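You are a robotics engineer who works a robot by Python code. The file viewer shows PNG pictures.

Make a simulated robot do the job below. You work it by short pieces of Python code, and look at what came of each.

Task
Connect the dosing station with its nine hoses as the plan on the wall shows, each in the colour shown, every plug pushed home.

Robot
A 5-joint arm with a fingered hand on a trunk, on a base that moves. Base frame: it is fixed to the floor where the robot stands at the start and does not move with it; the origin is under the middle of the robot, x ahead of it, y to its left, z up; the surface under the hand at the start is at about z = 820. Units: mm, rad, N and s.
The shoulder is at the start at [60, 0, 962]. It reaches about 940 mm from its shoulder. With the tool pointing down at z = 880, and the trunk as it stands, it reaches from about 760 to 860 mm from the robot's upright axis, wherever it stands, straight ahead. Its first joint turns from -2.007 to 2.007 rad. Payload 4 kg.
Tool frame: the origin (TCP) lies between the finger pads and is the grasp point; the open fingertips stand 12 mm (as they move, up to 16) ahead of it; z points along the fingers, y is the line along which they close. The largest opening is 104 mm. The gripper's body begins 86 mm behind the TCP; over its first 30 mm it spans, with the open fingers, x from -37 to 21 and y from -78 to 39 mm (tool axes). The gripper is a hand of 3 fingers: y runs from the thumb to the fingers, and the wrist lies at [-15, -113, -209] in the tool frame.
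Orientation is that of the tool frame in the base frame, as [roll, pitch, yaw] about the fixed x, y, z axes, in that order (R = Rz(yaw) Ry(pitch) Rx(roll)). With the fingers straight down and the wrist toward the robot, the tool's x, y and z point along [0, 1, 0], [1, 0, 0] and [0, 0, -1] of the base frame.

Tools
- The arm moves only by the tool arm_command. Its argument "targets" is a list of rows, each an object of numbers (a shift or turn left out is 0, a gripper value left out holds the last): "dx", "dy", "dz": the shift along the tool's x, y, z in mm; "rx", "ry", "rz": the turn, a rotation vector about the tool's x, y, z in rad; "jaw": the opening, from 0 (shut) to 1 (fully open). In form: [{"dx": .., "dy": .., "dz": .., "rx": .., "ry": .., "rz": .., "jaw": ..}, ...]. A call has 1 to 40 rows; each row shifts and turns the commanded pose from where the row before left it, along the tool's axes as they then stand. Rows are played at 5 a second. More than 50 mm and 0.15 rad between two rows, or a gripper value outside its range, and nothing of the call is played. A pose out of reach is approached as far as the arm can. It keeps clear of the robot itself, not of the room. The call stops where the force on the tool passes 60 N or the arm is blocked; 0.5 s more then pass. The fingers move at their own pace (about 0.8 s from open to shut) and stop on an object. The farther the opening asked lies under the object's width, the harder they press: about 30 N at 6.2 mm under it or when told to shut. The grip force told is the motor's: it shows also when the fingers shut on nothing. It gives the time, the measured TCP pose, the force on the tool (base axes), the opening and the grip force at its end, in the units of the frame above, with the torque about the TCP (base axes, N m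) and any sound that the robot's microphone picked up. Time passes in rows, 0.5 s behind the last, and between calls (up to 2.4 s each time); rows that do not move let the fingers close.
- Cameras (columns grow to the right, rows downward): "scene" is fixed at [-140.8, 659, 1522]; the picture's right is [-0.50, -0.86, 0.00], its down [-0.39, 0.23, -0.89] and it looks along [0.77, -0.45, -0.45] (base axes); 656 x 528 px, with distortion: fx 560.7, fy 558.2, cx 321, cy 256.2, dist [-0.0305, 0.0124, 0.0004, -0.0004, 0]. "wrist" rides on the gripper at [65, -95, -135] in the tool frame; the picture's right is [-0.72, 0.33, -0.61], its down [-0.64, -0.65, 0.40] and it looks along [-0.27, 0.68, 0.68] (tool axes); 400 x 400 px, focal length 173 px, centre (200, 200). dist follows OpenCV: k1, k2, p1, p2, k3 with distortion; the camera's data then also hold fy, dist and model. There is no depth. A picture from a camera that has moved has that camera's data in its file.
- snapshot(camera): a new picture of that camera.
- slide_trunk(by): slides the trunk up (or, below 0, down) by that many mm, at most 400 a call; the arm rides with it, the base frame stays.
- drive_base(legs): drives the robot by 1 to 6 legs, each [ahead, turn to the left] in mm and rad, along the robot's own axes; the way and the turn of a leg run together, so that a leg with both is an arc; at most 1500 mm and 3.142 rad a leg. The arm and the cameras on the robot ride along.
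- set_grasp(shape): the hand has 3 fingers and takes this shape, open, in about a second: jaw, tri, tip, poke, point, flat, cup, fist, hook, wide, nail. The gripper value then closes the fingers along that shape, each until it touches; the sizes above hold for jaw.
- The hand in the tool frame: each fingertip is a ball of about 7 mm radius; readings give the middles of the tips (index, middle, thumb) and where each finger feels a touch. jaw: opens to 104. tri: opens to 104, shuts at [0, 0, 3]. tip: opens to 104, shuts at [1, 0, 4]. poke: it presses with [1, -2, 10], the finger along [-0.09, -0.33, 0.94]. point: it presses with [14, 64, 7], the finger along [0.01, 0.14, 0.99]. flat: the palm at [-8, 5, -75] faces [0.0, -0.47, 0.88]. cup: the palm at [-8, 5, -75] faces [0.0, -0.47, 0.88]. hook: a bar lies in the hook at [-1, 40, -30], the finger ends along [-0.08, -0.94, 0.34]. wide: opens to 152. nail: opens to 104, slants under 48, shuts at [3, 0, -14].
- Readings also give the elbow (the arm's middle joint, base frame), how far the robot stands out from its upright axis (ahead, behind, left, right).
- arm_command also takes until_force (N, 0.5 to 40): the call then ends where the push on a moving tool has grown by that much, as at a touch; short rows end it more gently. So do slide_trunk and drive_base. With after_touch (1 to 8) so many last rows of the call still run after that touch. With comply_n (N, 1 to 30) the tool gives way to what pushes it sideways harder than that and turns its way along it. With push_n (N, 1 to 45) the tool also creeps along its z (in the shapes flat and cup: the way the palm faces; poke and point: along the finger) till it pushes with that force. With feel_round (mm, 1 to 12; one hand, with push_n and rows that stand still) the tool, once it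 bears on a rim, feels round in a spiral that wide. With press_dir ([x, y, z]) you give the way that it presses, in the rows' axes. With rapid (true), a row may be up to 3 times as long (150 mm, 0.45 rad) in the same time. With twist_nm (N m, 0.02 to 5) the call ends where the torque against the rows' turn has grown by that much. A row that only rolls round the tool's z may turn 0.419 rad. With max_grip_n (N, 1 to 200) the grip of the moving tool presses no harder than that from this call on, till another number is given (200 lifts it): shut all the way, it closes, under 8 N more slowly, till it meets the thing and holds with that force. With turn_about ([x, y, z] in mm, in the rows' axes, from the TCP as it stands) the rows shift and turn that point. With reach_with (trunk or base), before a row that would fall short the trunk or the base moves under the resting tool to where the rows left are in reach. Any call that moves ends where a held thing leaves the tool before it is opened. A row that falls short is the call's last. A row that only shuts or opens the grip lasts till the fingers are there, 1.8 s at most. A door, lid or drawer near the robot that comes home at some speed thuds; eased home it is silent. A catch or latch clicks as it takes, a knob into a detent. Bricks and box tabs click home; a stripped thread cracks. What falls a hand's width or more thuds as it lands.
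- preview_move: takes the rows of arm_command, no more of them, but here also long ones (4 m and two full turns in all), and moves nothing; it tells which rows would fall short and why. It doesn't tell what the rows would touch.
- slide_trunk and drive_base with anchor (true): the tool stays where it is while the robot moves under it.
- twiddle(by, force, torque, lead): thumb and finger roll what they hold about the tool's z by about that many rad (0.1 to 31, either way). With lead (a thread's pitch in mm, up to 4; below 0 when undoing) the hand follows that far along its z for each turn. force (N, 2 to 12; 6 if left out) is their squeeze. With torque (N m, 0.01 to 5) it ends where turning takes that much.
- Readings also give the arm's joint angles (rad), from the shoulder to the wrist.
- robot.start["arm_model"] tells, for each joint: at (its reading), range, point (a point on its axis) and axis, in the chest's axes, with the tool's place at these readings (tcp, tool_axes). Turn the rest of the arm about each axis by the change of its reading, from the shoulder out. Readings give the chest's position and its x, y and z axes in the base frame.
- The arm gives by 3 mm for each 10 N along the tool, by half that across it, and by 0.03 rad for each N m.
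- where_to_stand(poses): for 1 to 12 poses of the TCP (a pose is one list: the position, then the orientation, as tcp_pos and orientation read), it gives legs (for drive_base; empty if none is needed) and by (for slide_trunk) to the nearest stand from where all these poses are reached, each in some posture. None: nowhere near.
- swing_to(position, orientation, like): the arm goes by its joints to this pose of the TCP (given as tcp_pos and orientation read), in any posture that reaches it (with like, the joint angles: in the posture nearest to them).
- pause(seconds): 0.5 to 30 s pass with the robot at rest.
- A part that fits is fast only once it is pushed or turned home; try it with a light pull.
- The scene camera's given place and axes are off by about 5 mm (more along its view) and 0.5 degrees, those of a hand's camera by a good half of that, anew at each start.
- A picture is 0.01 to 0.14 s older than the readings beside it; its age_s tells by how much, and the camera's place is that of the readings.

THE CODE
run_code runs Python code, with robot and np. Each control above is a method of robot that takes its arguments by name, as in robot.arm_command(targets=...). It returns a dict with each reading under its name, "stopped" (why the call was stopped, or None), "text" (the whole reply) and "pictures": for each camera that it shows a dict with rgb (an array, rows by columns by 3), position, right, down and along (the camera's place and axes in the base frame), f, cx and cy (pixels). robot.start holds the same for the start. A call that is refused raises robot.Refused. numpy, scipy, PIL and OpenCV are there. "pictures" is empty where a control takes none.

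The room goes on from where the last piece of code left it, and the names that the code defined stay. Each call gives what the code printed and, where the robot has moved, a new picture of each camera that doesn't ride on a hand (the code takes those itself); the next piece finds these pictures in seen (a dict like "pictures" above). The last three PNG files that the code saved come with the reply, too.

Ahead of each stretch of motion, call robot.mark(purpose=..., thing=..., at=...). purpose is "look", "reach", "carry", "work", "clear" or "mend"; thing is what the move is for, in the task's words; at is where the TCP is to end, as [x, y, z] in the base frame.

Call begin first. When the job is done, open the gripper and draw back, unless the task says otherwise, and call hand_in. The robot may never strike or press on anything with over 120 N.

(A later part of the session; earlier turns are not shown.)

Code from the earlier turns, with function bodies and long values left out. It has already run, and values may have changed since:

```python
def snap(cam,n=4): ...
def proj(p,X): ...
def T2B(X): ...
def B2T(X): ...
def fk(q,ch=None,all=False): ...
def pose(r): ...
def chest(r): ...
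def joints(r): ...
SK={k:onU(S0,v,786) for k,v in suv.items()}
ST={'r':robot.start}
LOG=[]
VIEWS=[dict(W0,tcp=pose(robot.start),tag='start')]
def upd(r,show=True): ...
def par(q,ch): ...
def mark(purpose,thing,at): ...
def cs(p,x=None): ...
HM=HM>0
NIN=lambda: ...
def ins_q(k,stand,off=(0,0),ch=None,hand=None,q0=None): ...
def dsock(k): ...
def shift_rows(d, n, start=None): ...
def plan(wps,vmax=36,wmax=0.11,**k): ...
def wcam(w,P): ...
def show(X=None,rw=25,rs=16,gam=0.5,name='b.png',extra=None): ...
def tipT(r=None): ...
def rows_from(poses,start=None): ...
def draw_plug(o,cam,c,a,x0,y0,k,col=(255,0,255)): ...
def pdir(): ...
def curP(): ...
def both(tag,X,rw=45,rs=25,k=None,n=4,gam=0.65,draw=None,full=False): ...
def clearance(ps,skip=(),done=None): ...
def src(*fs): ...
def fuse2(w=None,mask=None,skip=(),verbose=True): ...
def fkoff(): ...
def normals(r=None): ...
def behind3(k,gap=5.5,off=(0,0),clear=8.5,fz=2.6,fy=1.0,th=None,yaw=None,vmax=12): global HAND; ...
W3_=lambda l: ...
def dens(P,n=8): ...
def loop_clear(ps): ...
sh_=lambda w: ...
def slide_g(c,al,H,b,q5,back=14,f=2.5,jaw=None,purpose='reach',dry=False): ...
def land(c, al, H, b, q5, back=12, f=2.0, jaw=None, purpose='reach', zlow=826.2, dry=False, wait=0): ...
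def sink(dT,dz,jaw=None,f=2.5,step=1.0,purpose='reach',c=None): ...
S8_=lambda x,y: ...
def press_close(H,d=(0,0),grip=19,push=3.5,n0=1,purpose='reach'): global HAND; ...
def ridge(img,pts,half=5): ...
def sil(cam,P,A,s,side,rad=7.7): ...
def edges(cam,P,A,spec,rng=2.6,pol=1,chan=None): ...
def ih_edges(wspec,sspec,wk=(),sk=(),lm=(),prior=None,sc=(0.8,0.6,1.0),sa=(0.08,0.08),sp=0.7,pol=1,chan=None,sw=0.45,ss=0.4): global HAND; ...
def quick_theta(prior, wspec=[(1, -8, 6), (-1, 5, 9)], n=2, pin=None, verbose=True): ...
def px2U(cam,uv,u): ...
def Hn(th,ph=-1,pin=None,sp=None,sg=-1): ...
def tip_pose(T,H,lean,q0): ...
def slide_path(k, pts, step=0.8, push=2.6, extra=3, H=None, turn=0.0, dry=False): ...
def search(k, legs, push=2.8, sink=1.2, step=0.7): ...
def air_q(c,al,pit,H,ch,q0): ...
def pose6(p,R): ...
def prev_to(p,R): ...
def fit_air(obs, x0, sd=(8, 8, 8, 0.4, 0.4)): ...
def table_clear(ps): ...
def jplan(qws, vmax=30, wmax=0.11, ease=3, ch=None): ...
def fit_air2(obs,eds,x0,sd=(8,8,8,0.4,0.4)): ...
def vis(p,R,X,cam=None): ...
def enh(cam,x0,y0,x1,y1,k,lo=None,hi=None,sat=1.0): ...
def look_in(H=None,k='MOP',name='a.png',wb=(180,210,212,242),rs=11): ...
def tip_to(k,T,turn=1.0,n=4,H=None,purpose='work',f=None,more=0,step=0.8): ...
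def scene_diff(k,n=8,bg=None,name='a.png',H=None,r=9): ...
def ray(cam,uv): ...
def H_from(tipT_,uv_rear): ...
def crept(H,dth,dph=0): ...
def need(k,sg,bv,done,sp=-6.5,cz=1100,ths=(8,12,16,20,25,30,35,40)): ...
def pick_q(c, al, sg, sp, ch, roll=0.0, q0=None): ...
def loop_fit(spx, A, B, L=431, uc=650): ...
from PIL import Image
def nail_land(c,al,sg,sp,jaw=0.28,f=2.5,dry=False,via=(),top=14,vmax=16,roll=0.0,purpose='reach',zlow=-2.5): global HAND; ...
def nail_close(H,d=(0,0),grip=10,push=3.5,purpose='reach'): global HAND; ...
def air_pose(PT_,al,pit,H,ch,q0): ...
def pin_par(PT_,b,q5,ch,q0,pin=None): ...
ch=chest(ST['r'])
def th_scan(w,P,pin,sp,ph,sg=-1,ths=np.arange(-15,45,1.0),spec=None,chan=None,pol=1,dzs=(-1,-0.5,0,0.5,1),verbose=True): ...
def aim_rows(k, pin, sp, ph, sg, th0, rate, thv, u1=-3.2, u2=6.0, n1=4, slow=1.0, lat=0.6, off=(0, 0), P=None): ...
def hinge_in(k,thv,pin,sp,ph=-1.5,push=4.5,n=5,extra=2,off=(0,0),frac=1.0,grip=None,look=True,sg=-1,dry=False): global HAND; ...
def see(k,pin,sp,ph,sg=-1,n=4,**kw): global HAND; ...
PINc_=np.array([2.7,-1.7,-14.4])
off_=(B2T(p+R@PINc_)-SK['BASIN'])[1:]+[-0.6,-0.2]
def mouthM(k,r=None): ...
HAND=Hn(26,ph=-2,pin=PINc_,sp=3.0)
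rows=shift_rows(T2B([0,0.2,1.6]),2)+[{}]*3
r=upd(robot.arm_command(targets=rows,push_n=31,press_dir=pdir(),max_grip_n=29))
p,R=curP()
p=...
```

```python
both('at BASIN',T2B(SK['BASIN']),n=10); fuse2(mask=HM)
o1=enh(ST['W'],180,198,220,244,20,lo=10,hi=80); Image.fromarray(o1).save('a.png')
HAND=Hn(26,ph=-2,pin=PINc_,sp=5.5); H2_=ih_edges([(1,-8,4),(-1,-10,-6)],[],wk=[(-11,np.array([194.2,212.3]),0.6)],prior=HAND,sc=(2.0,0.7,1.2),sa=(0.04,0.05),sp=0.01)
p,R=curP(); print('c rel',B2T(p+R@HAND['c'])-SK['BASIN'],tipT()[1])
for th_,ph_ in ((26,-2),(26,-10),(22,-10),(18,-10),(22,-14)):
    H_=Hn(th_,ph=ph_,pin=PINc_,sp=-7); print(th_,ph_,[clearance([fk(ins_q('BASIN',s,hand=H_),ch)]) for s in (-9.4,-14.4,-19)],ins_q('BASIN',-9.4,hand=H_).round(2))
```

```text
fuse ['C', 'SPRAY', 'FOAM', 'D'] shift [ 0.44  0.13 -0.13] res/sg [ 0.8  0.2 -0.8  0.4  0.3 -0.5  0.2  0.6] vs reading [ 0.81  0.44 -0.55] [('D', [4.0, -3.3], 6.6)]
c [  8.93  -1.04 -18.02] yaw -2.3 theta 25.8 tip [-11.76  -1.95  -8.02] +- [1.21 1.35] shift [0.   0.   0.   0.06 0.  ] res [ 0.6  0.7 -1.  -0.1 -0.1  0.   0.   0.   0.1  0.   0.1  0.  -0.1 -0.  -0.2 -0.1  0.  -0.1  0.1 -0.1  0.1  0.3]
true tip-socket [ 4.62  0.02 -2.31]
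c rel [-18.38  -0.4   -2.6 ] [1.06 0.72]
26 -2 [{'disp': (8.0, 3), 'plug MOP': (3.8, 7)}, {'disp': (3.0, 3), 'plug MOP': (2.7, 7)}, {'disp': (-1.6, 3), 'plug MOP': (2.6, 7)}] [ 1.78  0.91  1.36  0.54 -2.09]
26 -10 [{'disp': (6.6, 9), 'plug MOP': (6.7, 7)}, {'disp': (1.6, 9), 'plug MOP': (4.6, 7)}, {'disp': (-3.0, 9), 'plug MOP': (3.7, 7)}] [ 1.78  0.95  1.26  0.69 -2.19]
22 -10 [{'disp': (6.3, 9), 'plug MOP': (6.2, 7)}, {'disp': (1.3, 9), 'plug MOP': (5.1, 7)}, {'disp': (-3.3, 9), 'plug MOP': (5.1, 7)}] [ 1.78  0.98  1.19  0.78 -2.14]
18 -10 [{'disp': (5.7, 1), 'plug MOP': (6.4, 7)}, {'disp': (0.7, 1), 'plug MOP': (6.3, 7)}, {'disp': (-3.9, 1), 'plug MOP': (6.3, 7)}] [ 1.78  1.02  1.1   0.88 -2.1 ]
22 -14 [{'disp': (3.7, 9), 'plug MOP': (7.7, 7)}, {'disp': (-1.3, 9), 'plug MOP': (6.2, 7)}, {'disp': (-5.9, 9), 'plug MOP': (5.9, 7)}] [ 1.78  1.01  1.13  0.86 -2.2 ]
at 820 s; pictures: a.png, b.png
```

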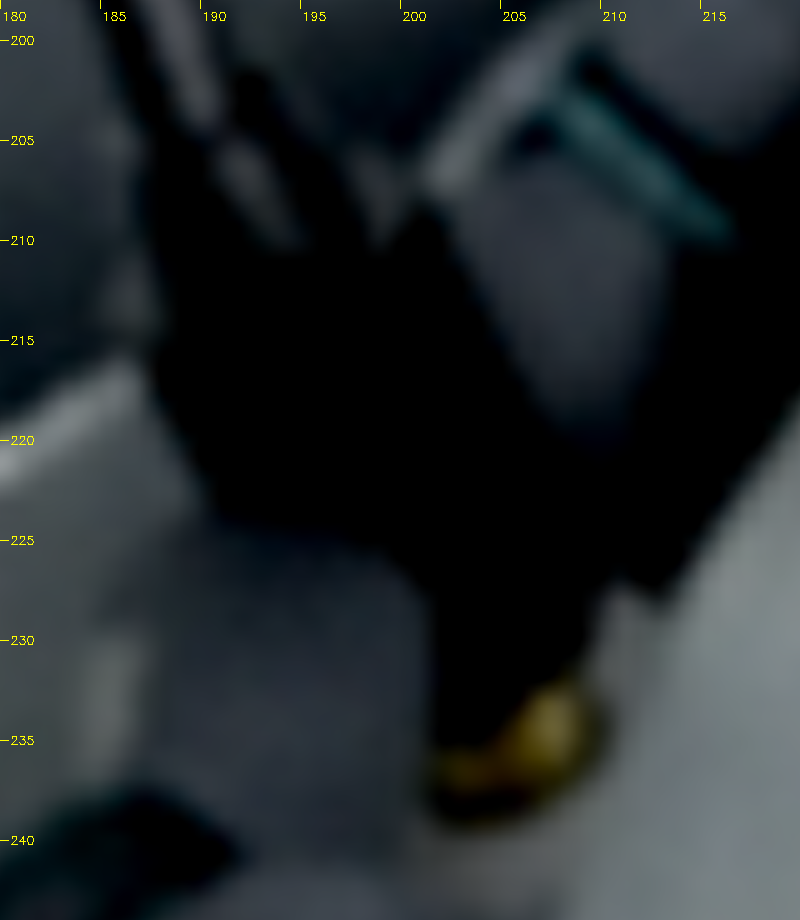

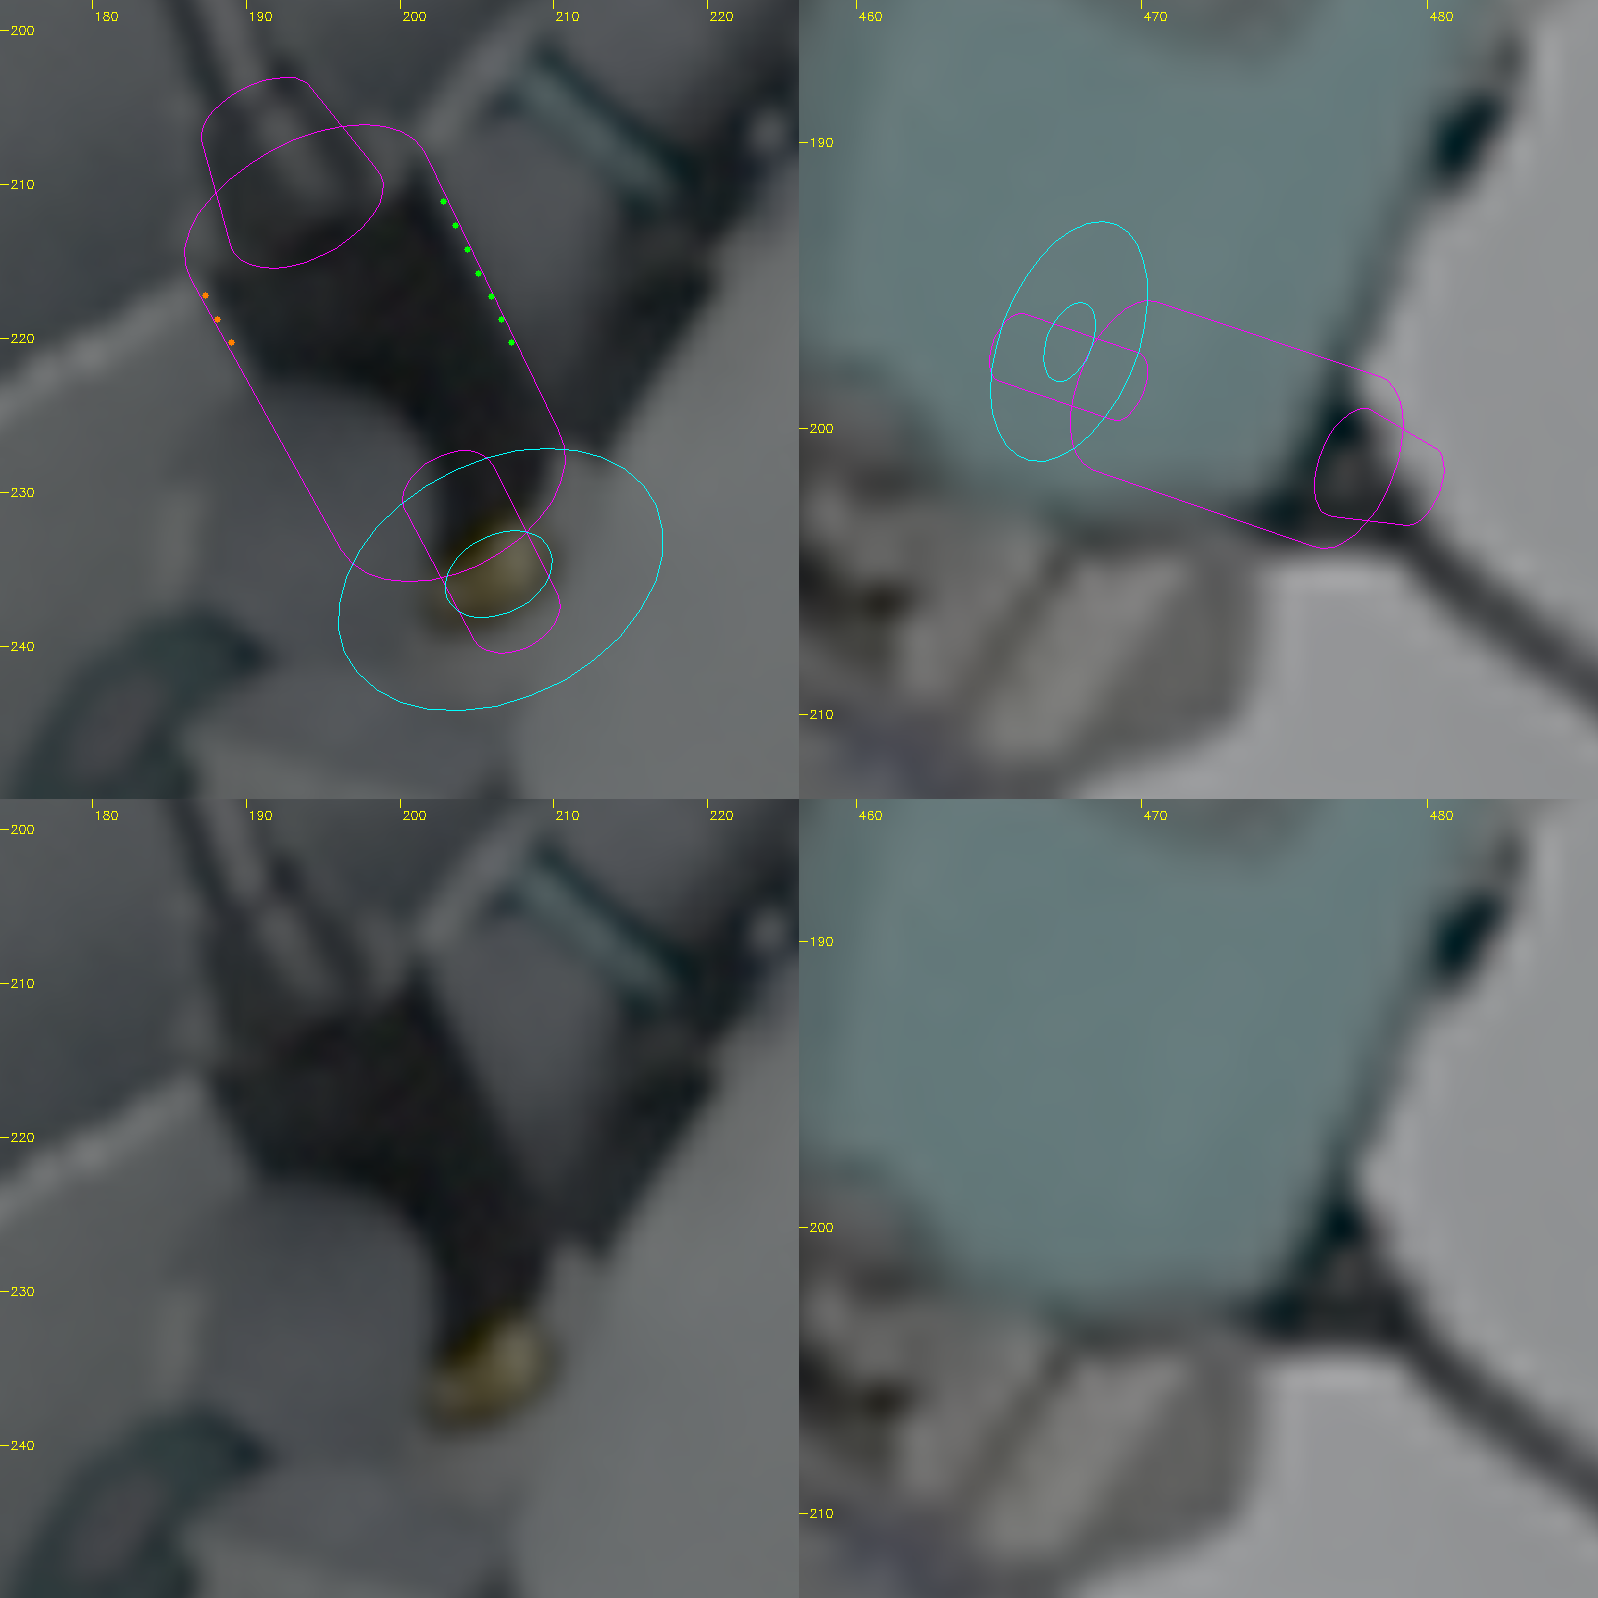

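```python
S_=cs(snap('scene',16)); b=(444,188,490,216); kk=40
o=enh(S_,*b,kk,lo=5,hi=140); o2=o.copy()
draw_plug(o2,S_,T2B(SK['MOP'])-NIN()*11.6,NIN(),b[0],b[1],kk,col=(0,255,0)); dsock('MOP')(o2,S_,b[0],b[1],kk); dsock('BASIN')(o2,S_,b[0],b[1],kk)
draw_plug(o2,S_,T2B(SK['BASIN'])-NIN()*19,NIN(),b[0],b[1],kk,col=(0,255,0))
Image.fromarray(o2).save('a.png')
Sp_=cs(VIEWS[-1]['scene'])
for w in VIEWS[::-1]:
    if w['tag']=='dragged' and 'scene' in w: Sd_=cs(w['scene']); break
o3=enh(Sd_,*b,kk,lo=5,hi=140); draw_plug(o3,Sd_,T2B(SK['MOP'])-NIN()*11.6,NIN(),b[0],b[1],kk,col=(0,255,0)); dsock('MOP')(o3,Sd_,b[0],b[1],kk); dsock('BASIN')(o3,Sd_,b[0],b[1],kk); Image.fromarray(o3).save('c.png')
X=T2B(SK['BASIN'])-NIN()*35; print([ (proj(S_,X+T2B(d))[0]-proj(S_,X)[0]).round(2) for d in np.eye(3)])
W_=wcam(ST['W'],curP()); print([ (proj(W_,X+T2B(d))[0]-proj(W_,X)[0]).round(2) for d in np.eye(3)], B2T(curP()[1].T).round(2))
```

```text
[array([-0.33, -0.11]), array([-0.24,  0.09]), array([ 0.05, -0.37])]
[array([0.4 , 0.84]), array([ 0.96, -0.55]), array([0.38, 0.48])] [[-0.89 -0.35 -0.29]
 [-0.04  0.71 -0.71]
 [ 0.45 -0.62 -0.64]]
at 820 s; pictures: a.png, c.png
```

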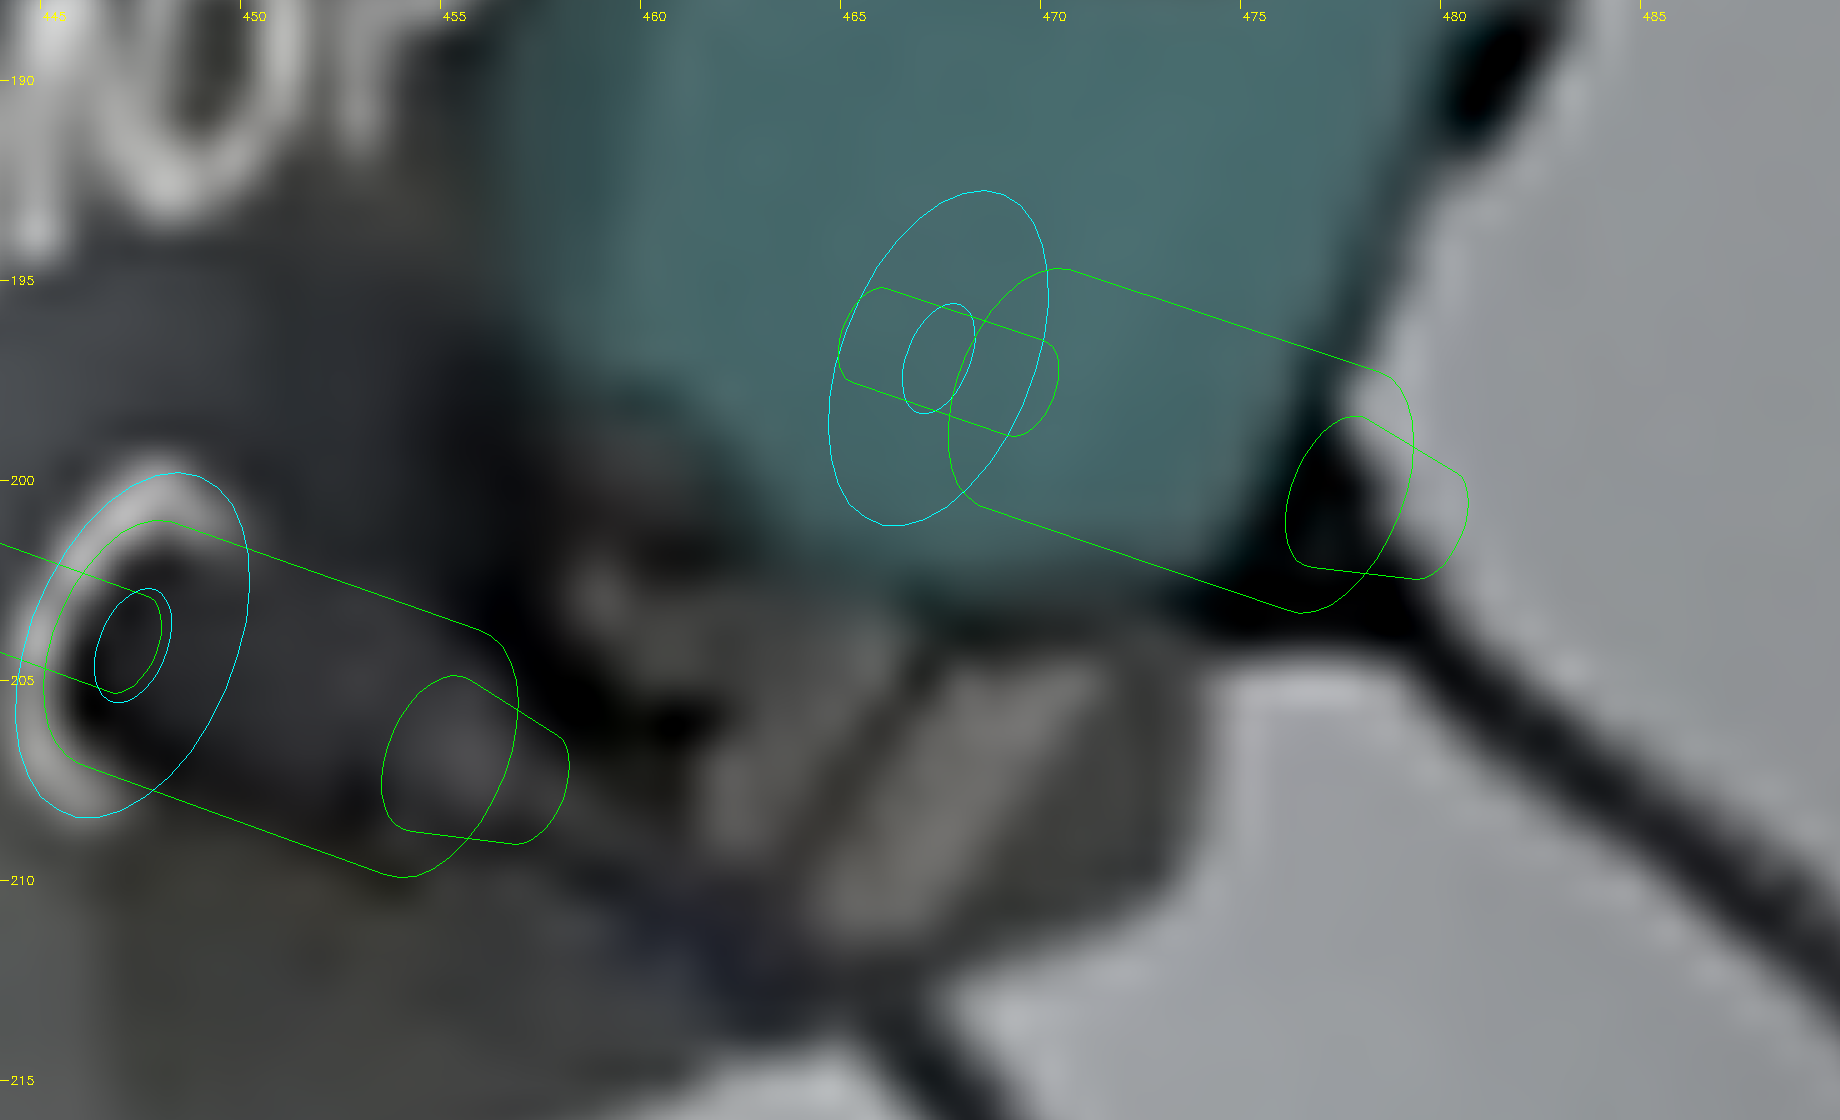

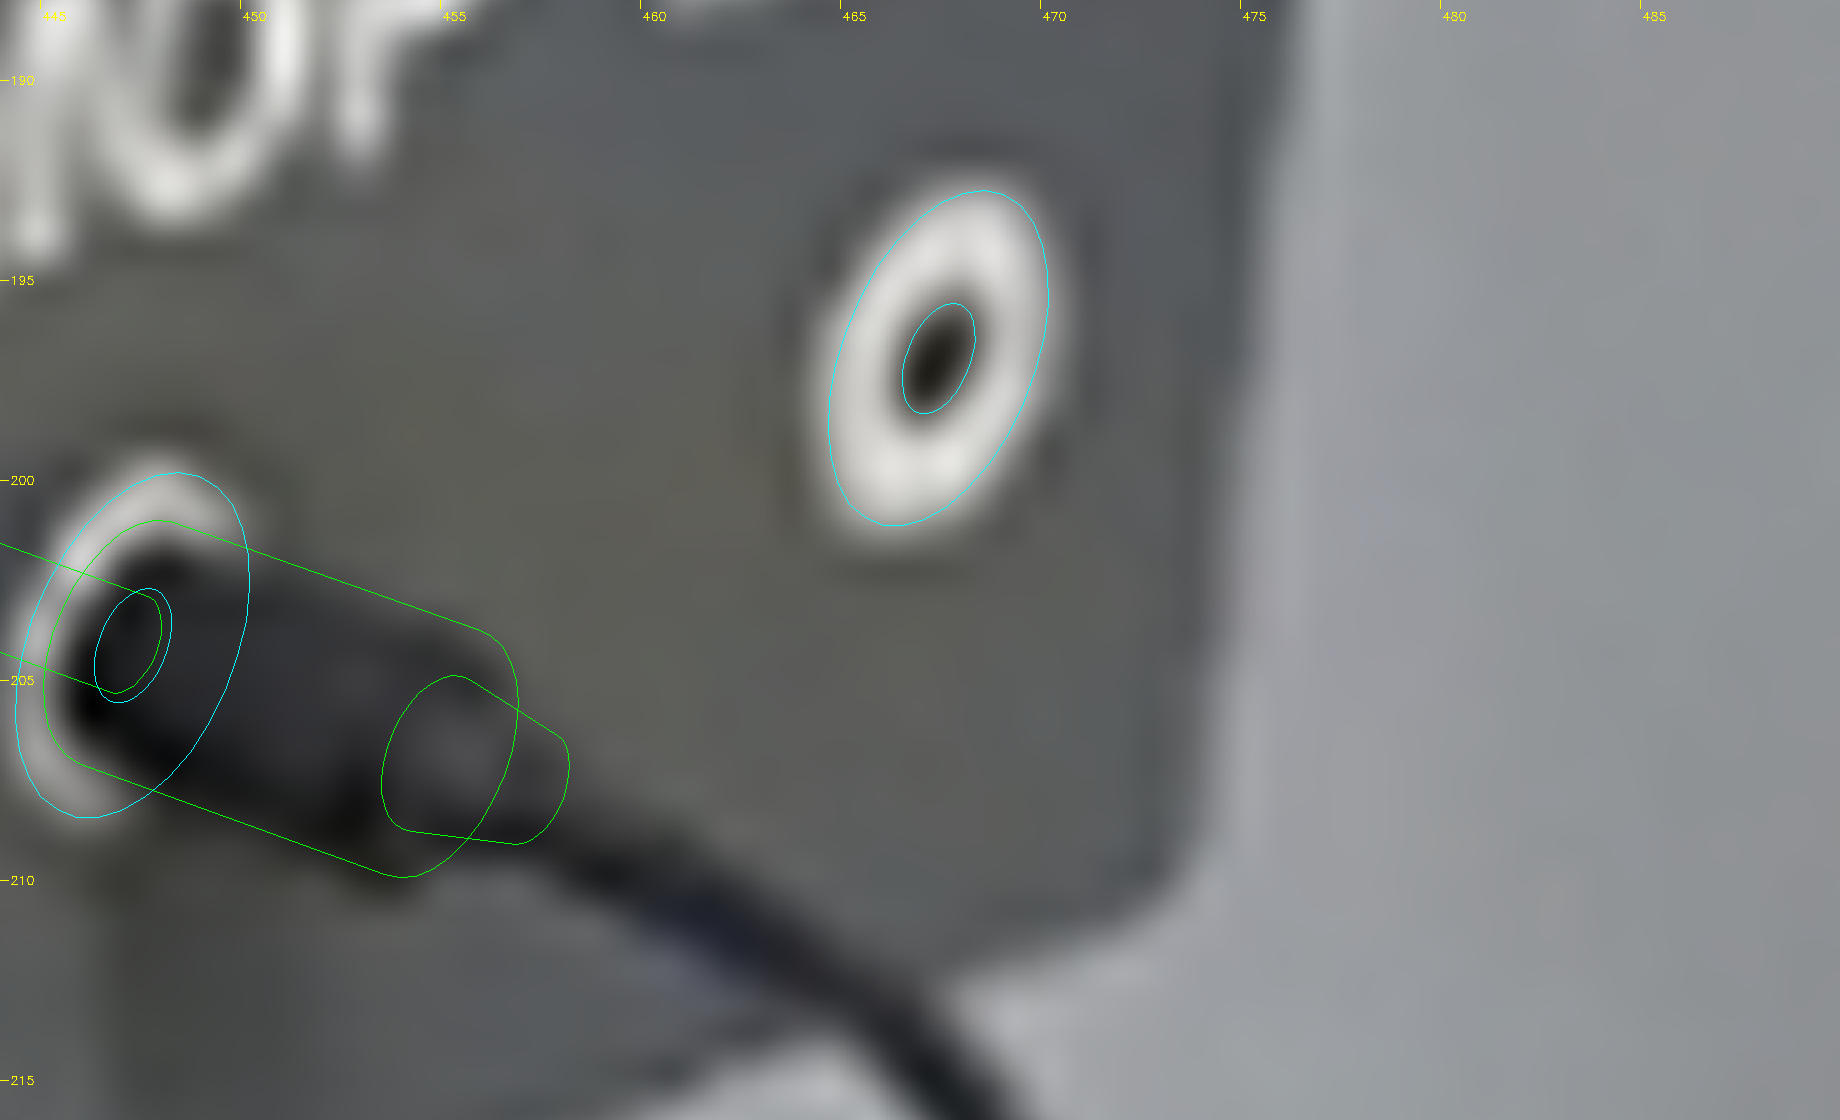

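```python
pv_=np.array([6.0,-1.2,-15.5]); p,R=curP(); off_=(B2T(p+R@pv_)-SK['BASIN'])[1:]+[0.3,3.4]
hinge_in('BASIN',30.5,pv_,3.0,ph=-6,push=29,n=4,extra=3,off=off_,look=False)
def look_gap(k,wb=(180,198,220,244),n=6):
    both('at '+k,T2B(SK[k]),n=n); fuse2(mask=HM); print('M',mouthM(k),clearance([curP()])); S_=cs(ST['S']); c=proj(S_,T2B(SK[k])-NIN()*20)[0].round(); b=(c[0]-12,c[1]-11.5,c[0]+12,c[1]+11.5)
    o1=enh(ST['W'],*wb,20,lo=5); o2=enh(S_,*b,40,lo=5,hi=140); draw_plug(o2,S_,T2B(SK[k])-NIN()*11.6,NIN(),b[0],b[1],40,col=(0,255,0)); W_=wcam(ST['W'],curP()); o3=o1.copy(); dsock(k)(o3,W_,wb[0],wb[1],20); draw_plug(o3,W_,T2B(SK[k])-NIN()*11.6,NIN(),wb[0],wb[1],20,col=(0,255,0))
    Image.fromarray(np.vstack([np.hstack([o1[:919],o2[:919]]),np.hstack([o3[:919],o2[:919]*0])])).save('b.png')
look_gap('BASIN')
```

```text
pinch [-14.62  -1.04  -3.25] shift [0.  0.3 3.4]
[ 1.78  0.93  1.32  0.54 -2.2 ] 0.021 {'disp': (-2.9, 9), 'plug MOP': (4.8, 7)}
t 821.4 stop None tcpT [ 765.65 -484.13  999.9 ] F_T [-28.01  -3.15  -5.8 ] Tq [-0.04 -0.16  0.28] w 9.2 gf 28.9 tips [[4.0, 10.4, -13.5], [-9.2, -3.1, -58.7], [9.2, -12.4, -16.9]] q [ 1.78  0.94  1.31  0.54 -2.2 ] base [ 103.78 -376.1 ] 90.7 cz 1239.1 {'mean force': [-25.77, -6.69, -5.9], 'touch': [[4.0, 8.1, -12.3], [-17.7, 23.0, -26.4], [9.6, -6.5, -14.9]], "joints allow a turn about the tool's z of": [0.0, 0.0]}
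normals [[0.0, -2.3, 1.2], [-8.5, 26.1, 32.3], [0.4, 5.9, 2.0]]
HEARD None
fuse ['SPRAY', 'FOAM', 'D'] shift [0.39 0.39 0.09] res/sg [-0.7  0.5  0.8 -0.6  0.5  0.6] vs reading [-0.12  0.49  0.33] [('D', [3.8, -3.4], 7.3)]
M [-38. 136.  90.] {'disp': (-1.7, 9), 'plug MOP': (3.3, 7)}
at 821 s; pictures: scene, b.png
```

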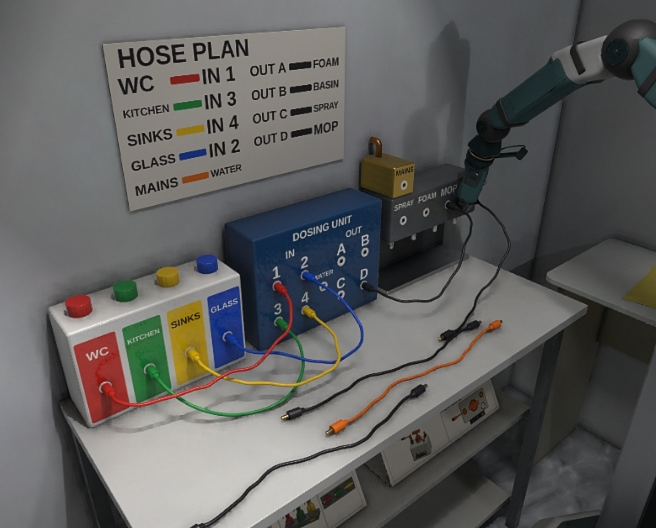

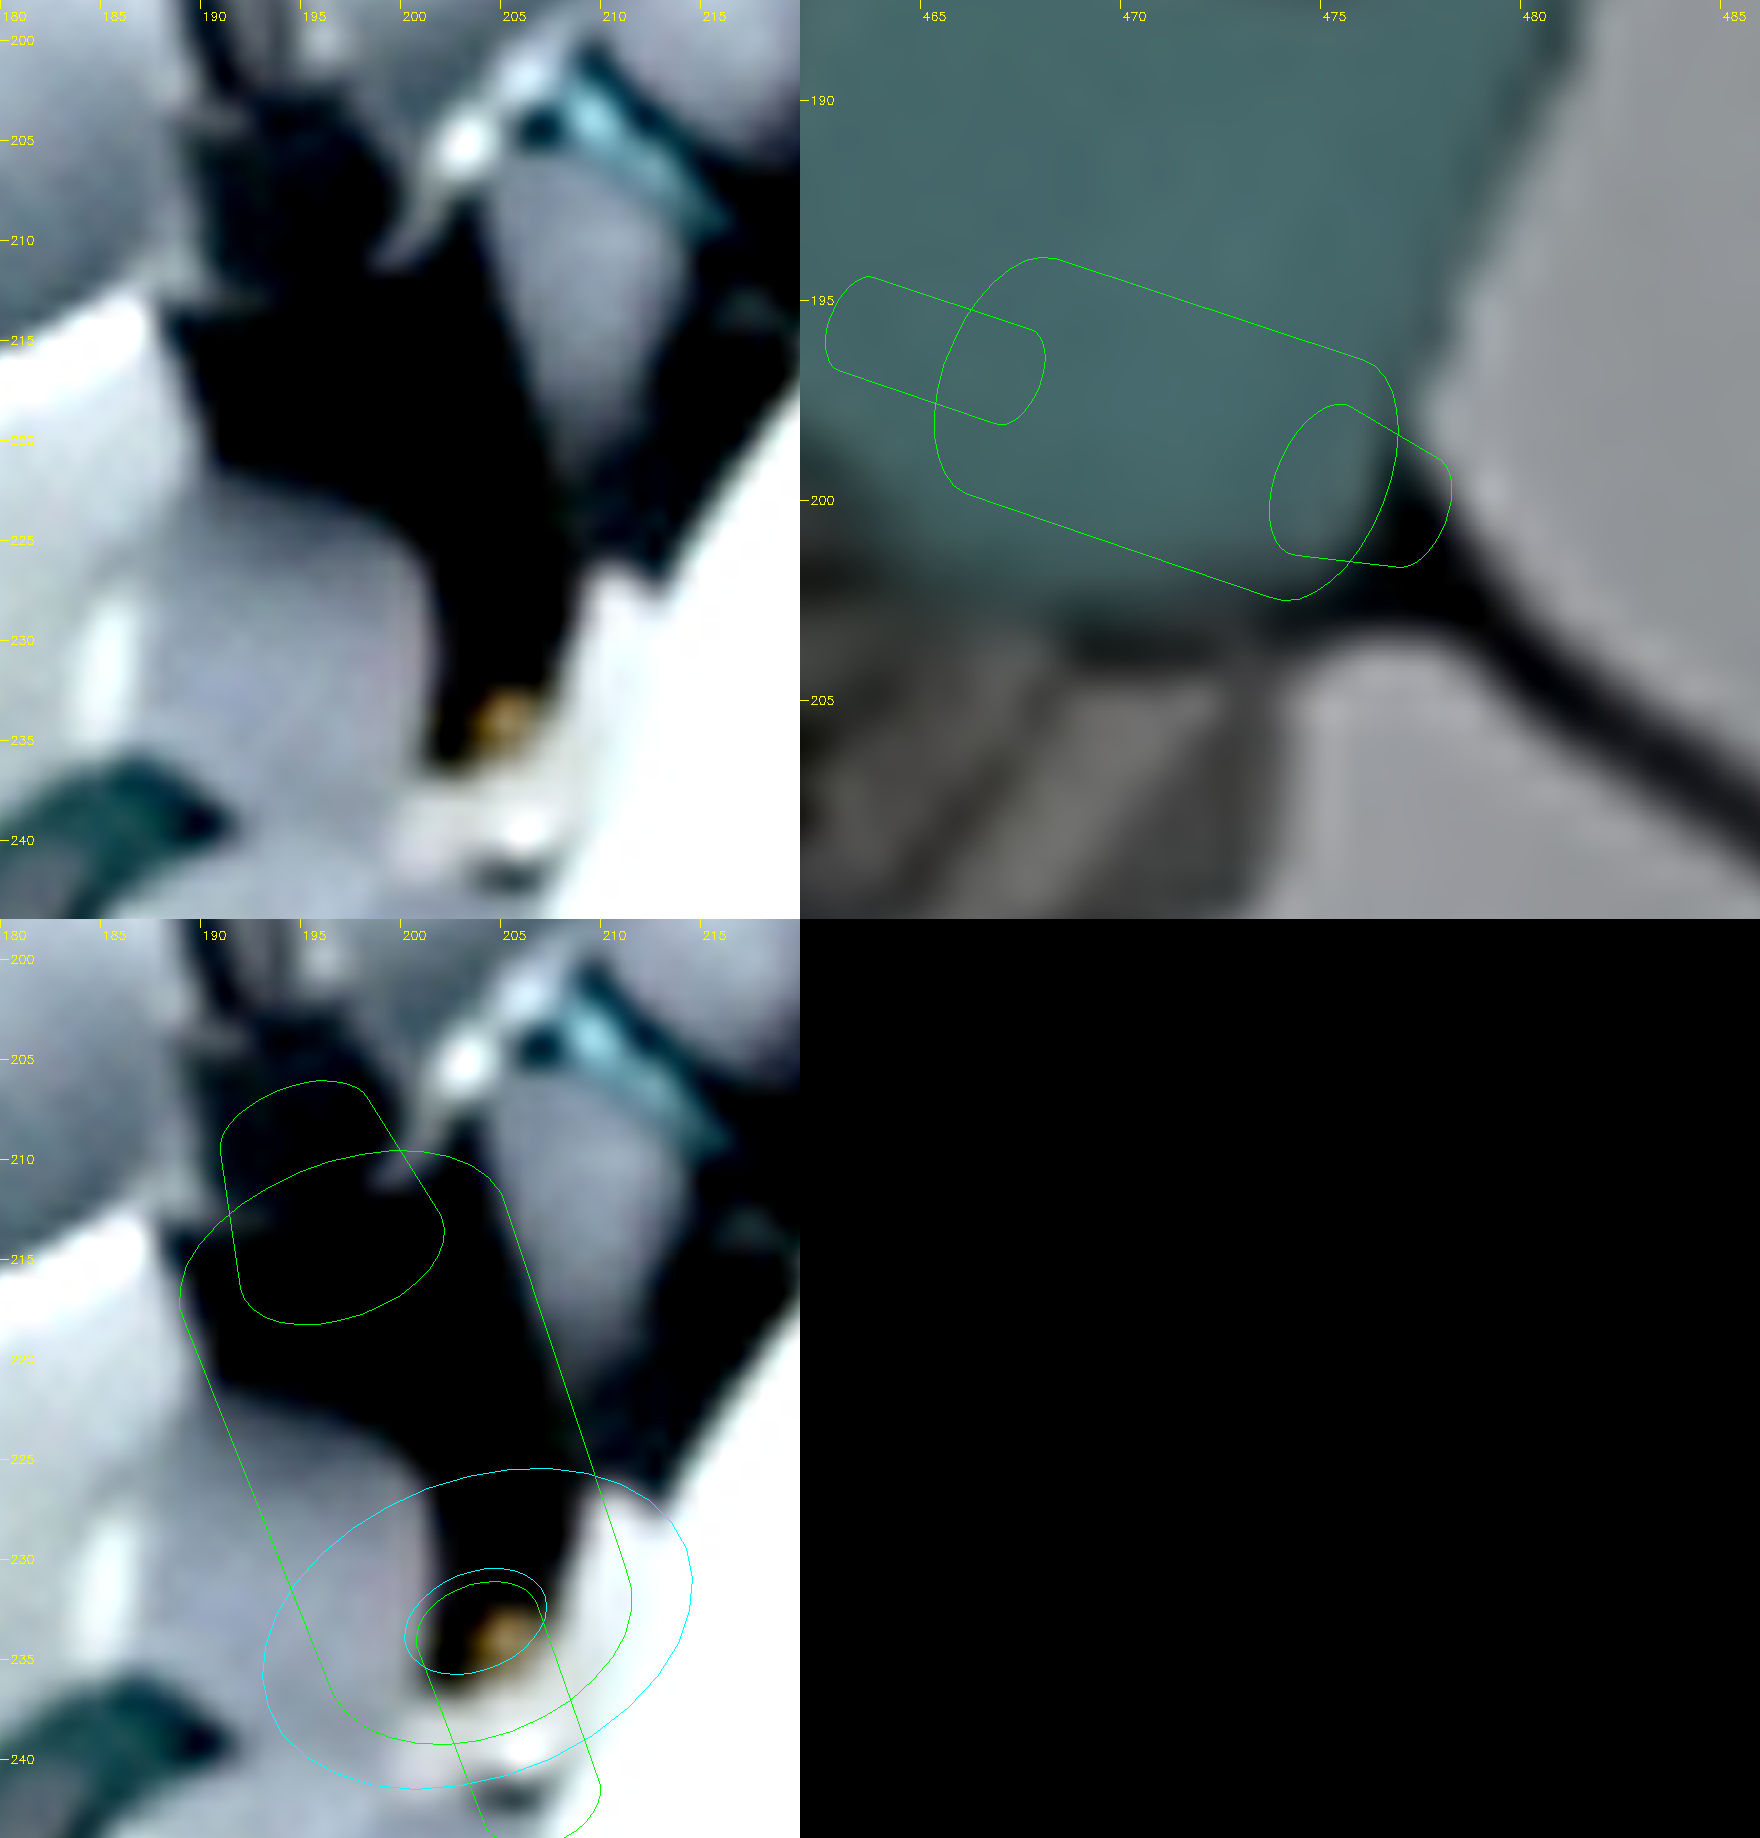

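```python
ch=chest(ST['r']); o_=fkoff(); print(o_)
Hr_=Hn(27,ph=-7,pin=np.array([2.7,-1.6,-14.6]),sp=-7.5)
q_=ins_q('BASIN',-(26-17)+o_[0],off=(-o_[1],-o_[2]),hand=Hr_,q0=joints(ST['r'])); print(q_.round(2),B2T(fk(q_,ch)[0]-pose(ST['r'])[0]))
# unload (the commanded pose lies ahead of the measured one), then go to the new pose
rows=shift_rows(-NIN()*6.0,2); rows[0]['jaw']=0.2
qs,ps=plan([par(q_,ch)],vmax=5,ease=1.5); rr=rows_from(ps); print(len(rr),clearance(ps[-1:]))
mark('mend','grip the plug anew farther back, to push it home in BASIN',ps[-1][0]); r=upd(robot.arm_command(targets=rows+rr,max_grip_n=18)); print('err',B2T(pose(r)[0]-ps[-1][0]))
HAND=Hr_; both('at BASIN',T2B(SK['BASIN']),n=8); fuse2(mask=HM); p,R=curP(); print('c',B2T(p+R@HAND['c'])-SK['BASIN']); show(p+R@(HAND['c']+2*HAND['a']),rw=26,rs=16,gam=0.5,extra=dsock('BASIN'))
```

```text
[ 0.64  1.14 -0.25]
[ 1.79  0.92  1.33  0.6  -2.17] [-17.29  -0.37   0.63]
5 {'disp': (13.8, 9), 'plug MOP': (10.9, 7)}
t 823.4 stop None tcpT [ 755.22 -485.45 1003.7 ] F_T [-1.    0.76 -0.3 ] Tq [ 0.    0.01 -0.01] w 19.0 gf 0.0 tips [[3.9, 16.7, -13.2], [-9.2, -3.1, -58.7], [11.0, -16.2, -17.0]] q [ 1.79  0.91  1.33  0.59 -2.17] base [ 103.78 -376.1 ] 90.7 cz 1239.4 {'touch': [[4.1, 10.5, -14.0], None, None], "joints allow a turn about the tool's z of": [0.0, 0.0]}
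err [ 6.87 -0.95  3.17]
fuse ['C', 'SPRAY'] shift [ 0.61 -0.02  0.22] res/sg [ 0.7  0.6 -0.2  0. ] vs reading [-0.67  0.31  0.11] [('D', [4.7, -4.3], 6.5)]
c [-11.56  -1.64   3.49]
at 823 s; pictures: scene, b.png
```

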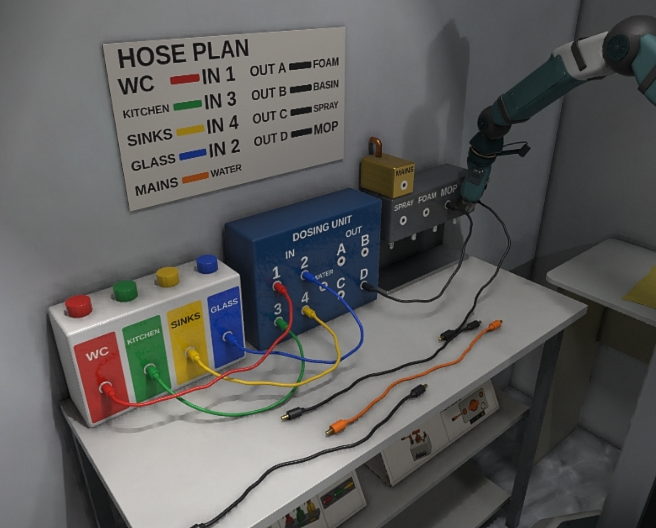

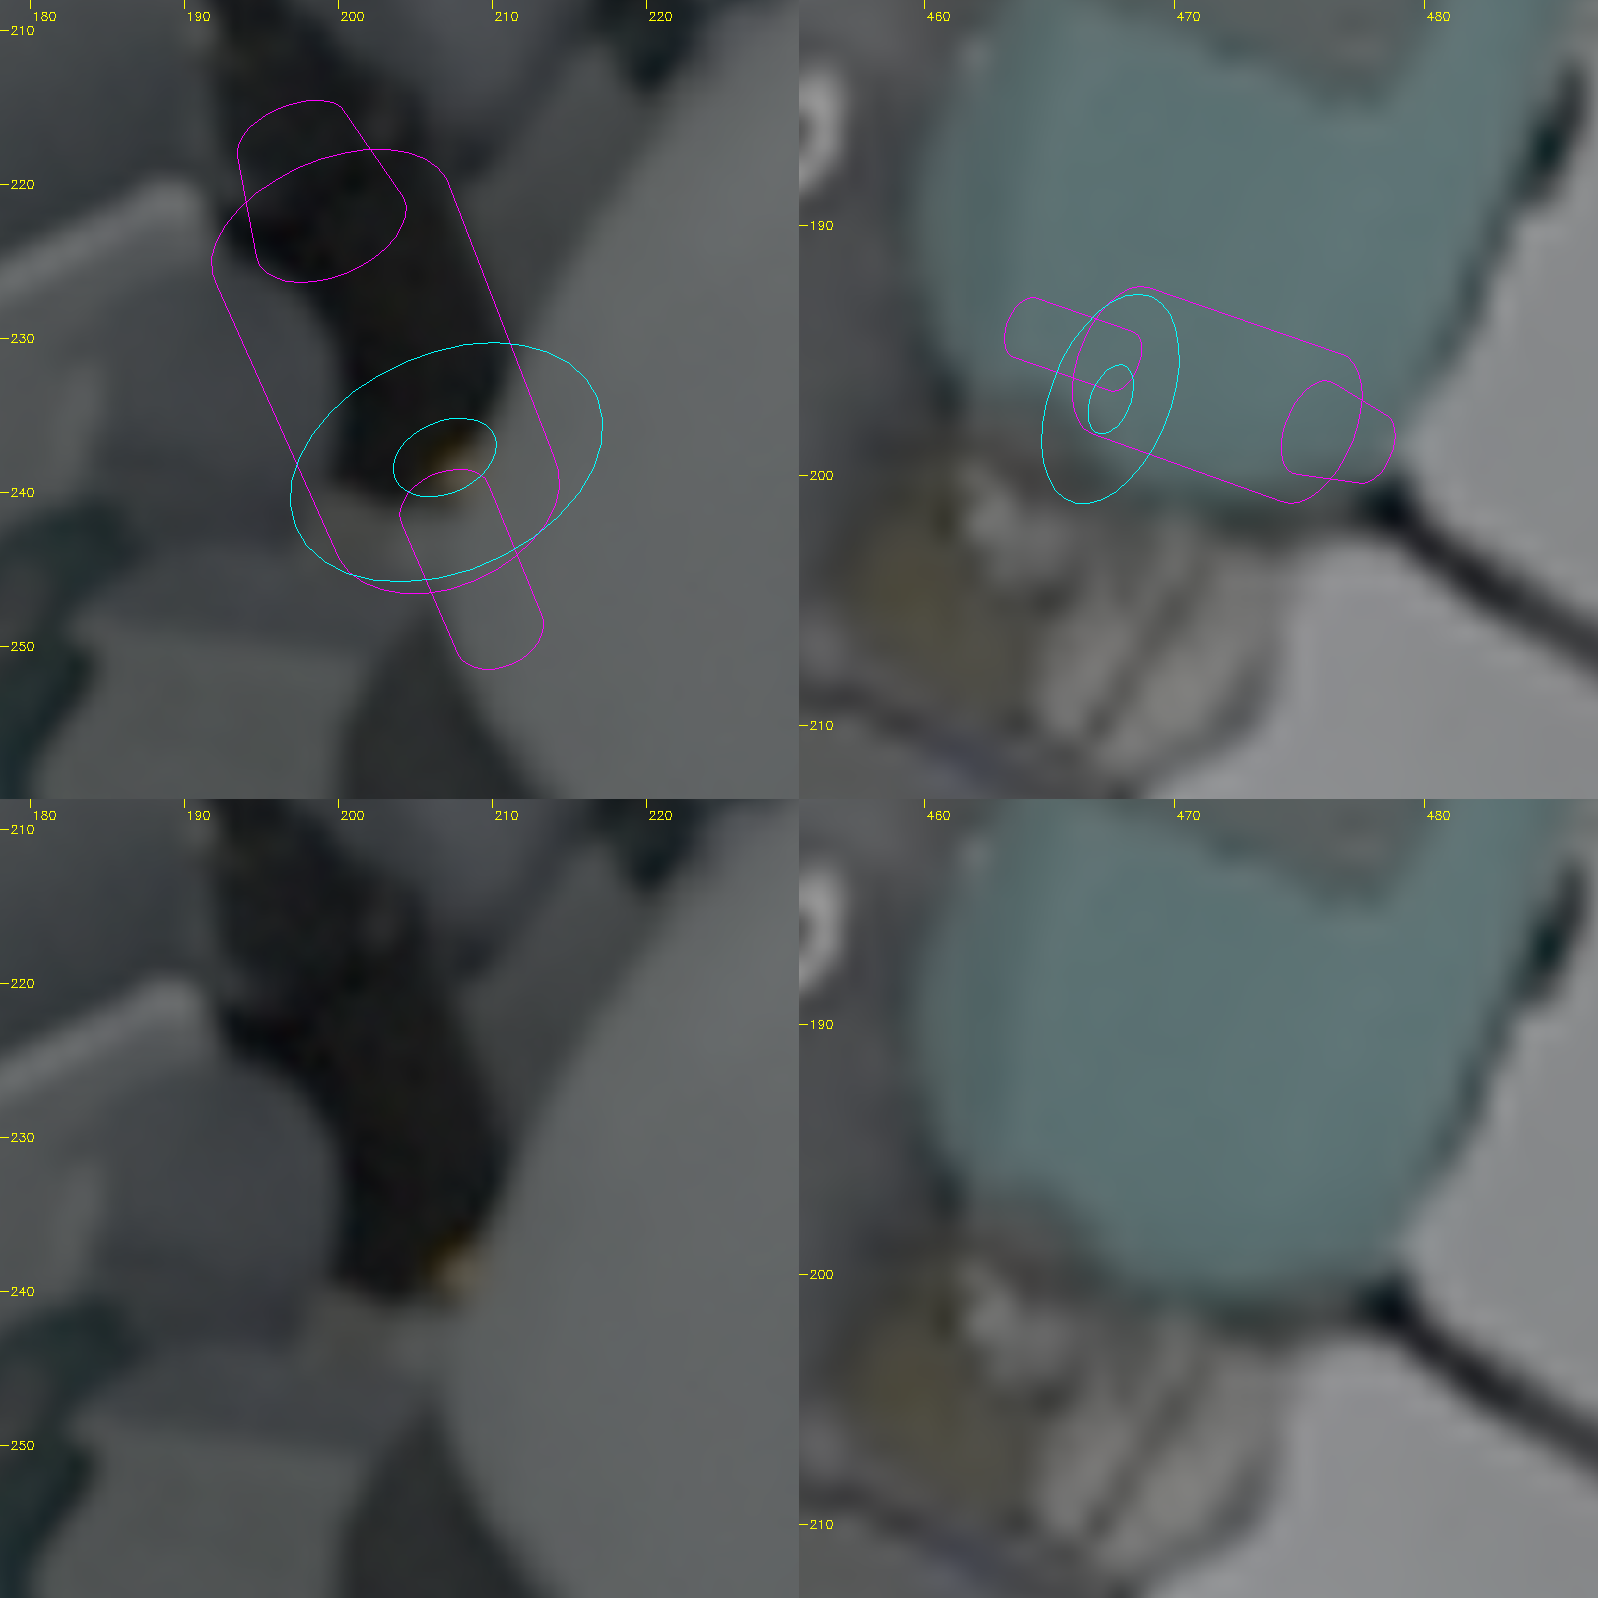

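```python
rows=shift_rows(T2B([-5.4,1.5,-3.3]),3)
mark('mend','grip the plug anew farther back, to push it home in BASIN',pose(ST['r'])[0]+T2B([-5.4,1.5,-3.3])); r=upd(robot.arm_command(targets=rows))
both('at BASIN',T2B(SK['BASIN']),n=8); fuse2(mask=HM); p,R=curP(); print('c',B2T(p+R@HAND['c'])-SK['BASIN']); show(p+R@(HAND['c']+2*HAND['a']),rw=26,rs=16,gam=0.5,extra=dsock('BASIN'))
for L in LOG:
    if 710<L['t']<735: print(L['t'],L['width'],L['fingertips'],L.get('shape'))
```

```text
t 824.5 stop None tcpT [ 747.43 -484.15 1000.8 ] F_T [0.33 0.15 0.2 ] Tq [ 0.01 -0.03  0.04] w 17.6 gf 0.0 tips [[3.9, 16.7, -13.2], [-8.4, -2.8, -58.3], [10.9, -15.9, -17.0]] q [ 1.79  0.9   1.36  0.57 -2.17] base [ 103.78 -376.1 ] 90.7 cz 1239.4 {"joints allow a turn about the tool's z of": [0.0, 0.0]}
fuse ['C', 'SPRAY', 'D'] shift [ 0.63 -0.12 -0.04] res/sg [ 0.3  0.6 -0.3 -0.1  0.4  0.2] vs reading [1.1  0.64 0.38] [('D', [4.1, -3.3], 7.5)]
c [-17.59  -0.     0.86]
711.6 9.0 [[4.1, 10.8, -13.8], [-8.3, -3.2, -59.0], [5.2, -12.9, -15.7]] nail
712.5 8.7 [[2.9, 11.2, -12.9], [-8.3, -3.2, -59.0], [5.2, -12.9, -15.7]] nail
714.3 8.6 [[3.2, 9.5, -14.4], [-8.3, -3.2, -59.0], [7.9, -11.5, -16.8]] nail
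718.9 30.3 [[1.8, 22.3, -13.8], [-9.3, -3.2, -46.2], [1.6, -23.3, -15.3]] nail
719.8 97.2 [[5.5, 57.7, 3.0], [-11.2, 53.3, 5.2], [1.4, -59.5, 2.1]] jaw
722.3 99.1 [[5.4, 58.1, 3.2], [-11.2, 58.7, 4.7], [1.9, -59.0, 2.4]] jaw
725.2 99.1 [[5.4, 58.1, 3.2], [-11.2, 58.7, 4.7], [1.9, -59.0, 2.4]] jaw
728.7 36.6 [[5.6, 25.2, 3.2], [-12.1, 24.4, 3.7], [0.1, -24.4, 2.7]] jaw
730.1 36.6 [[5.6, 25.2, 3.2], [-12.1, 24.4, 3.7], [0.1, -24.4, 2.7]] jaw
732.2 13.9 [[6.1, 11.6, 3.0], [-11.7, 12.1, 4.8], [1.2, -14.1, 2.4]] jaw
at 824 s; pictures: scene, b.png
```

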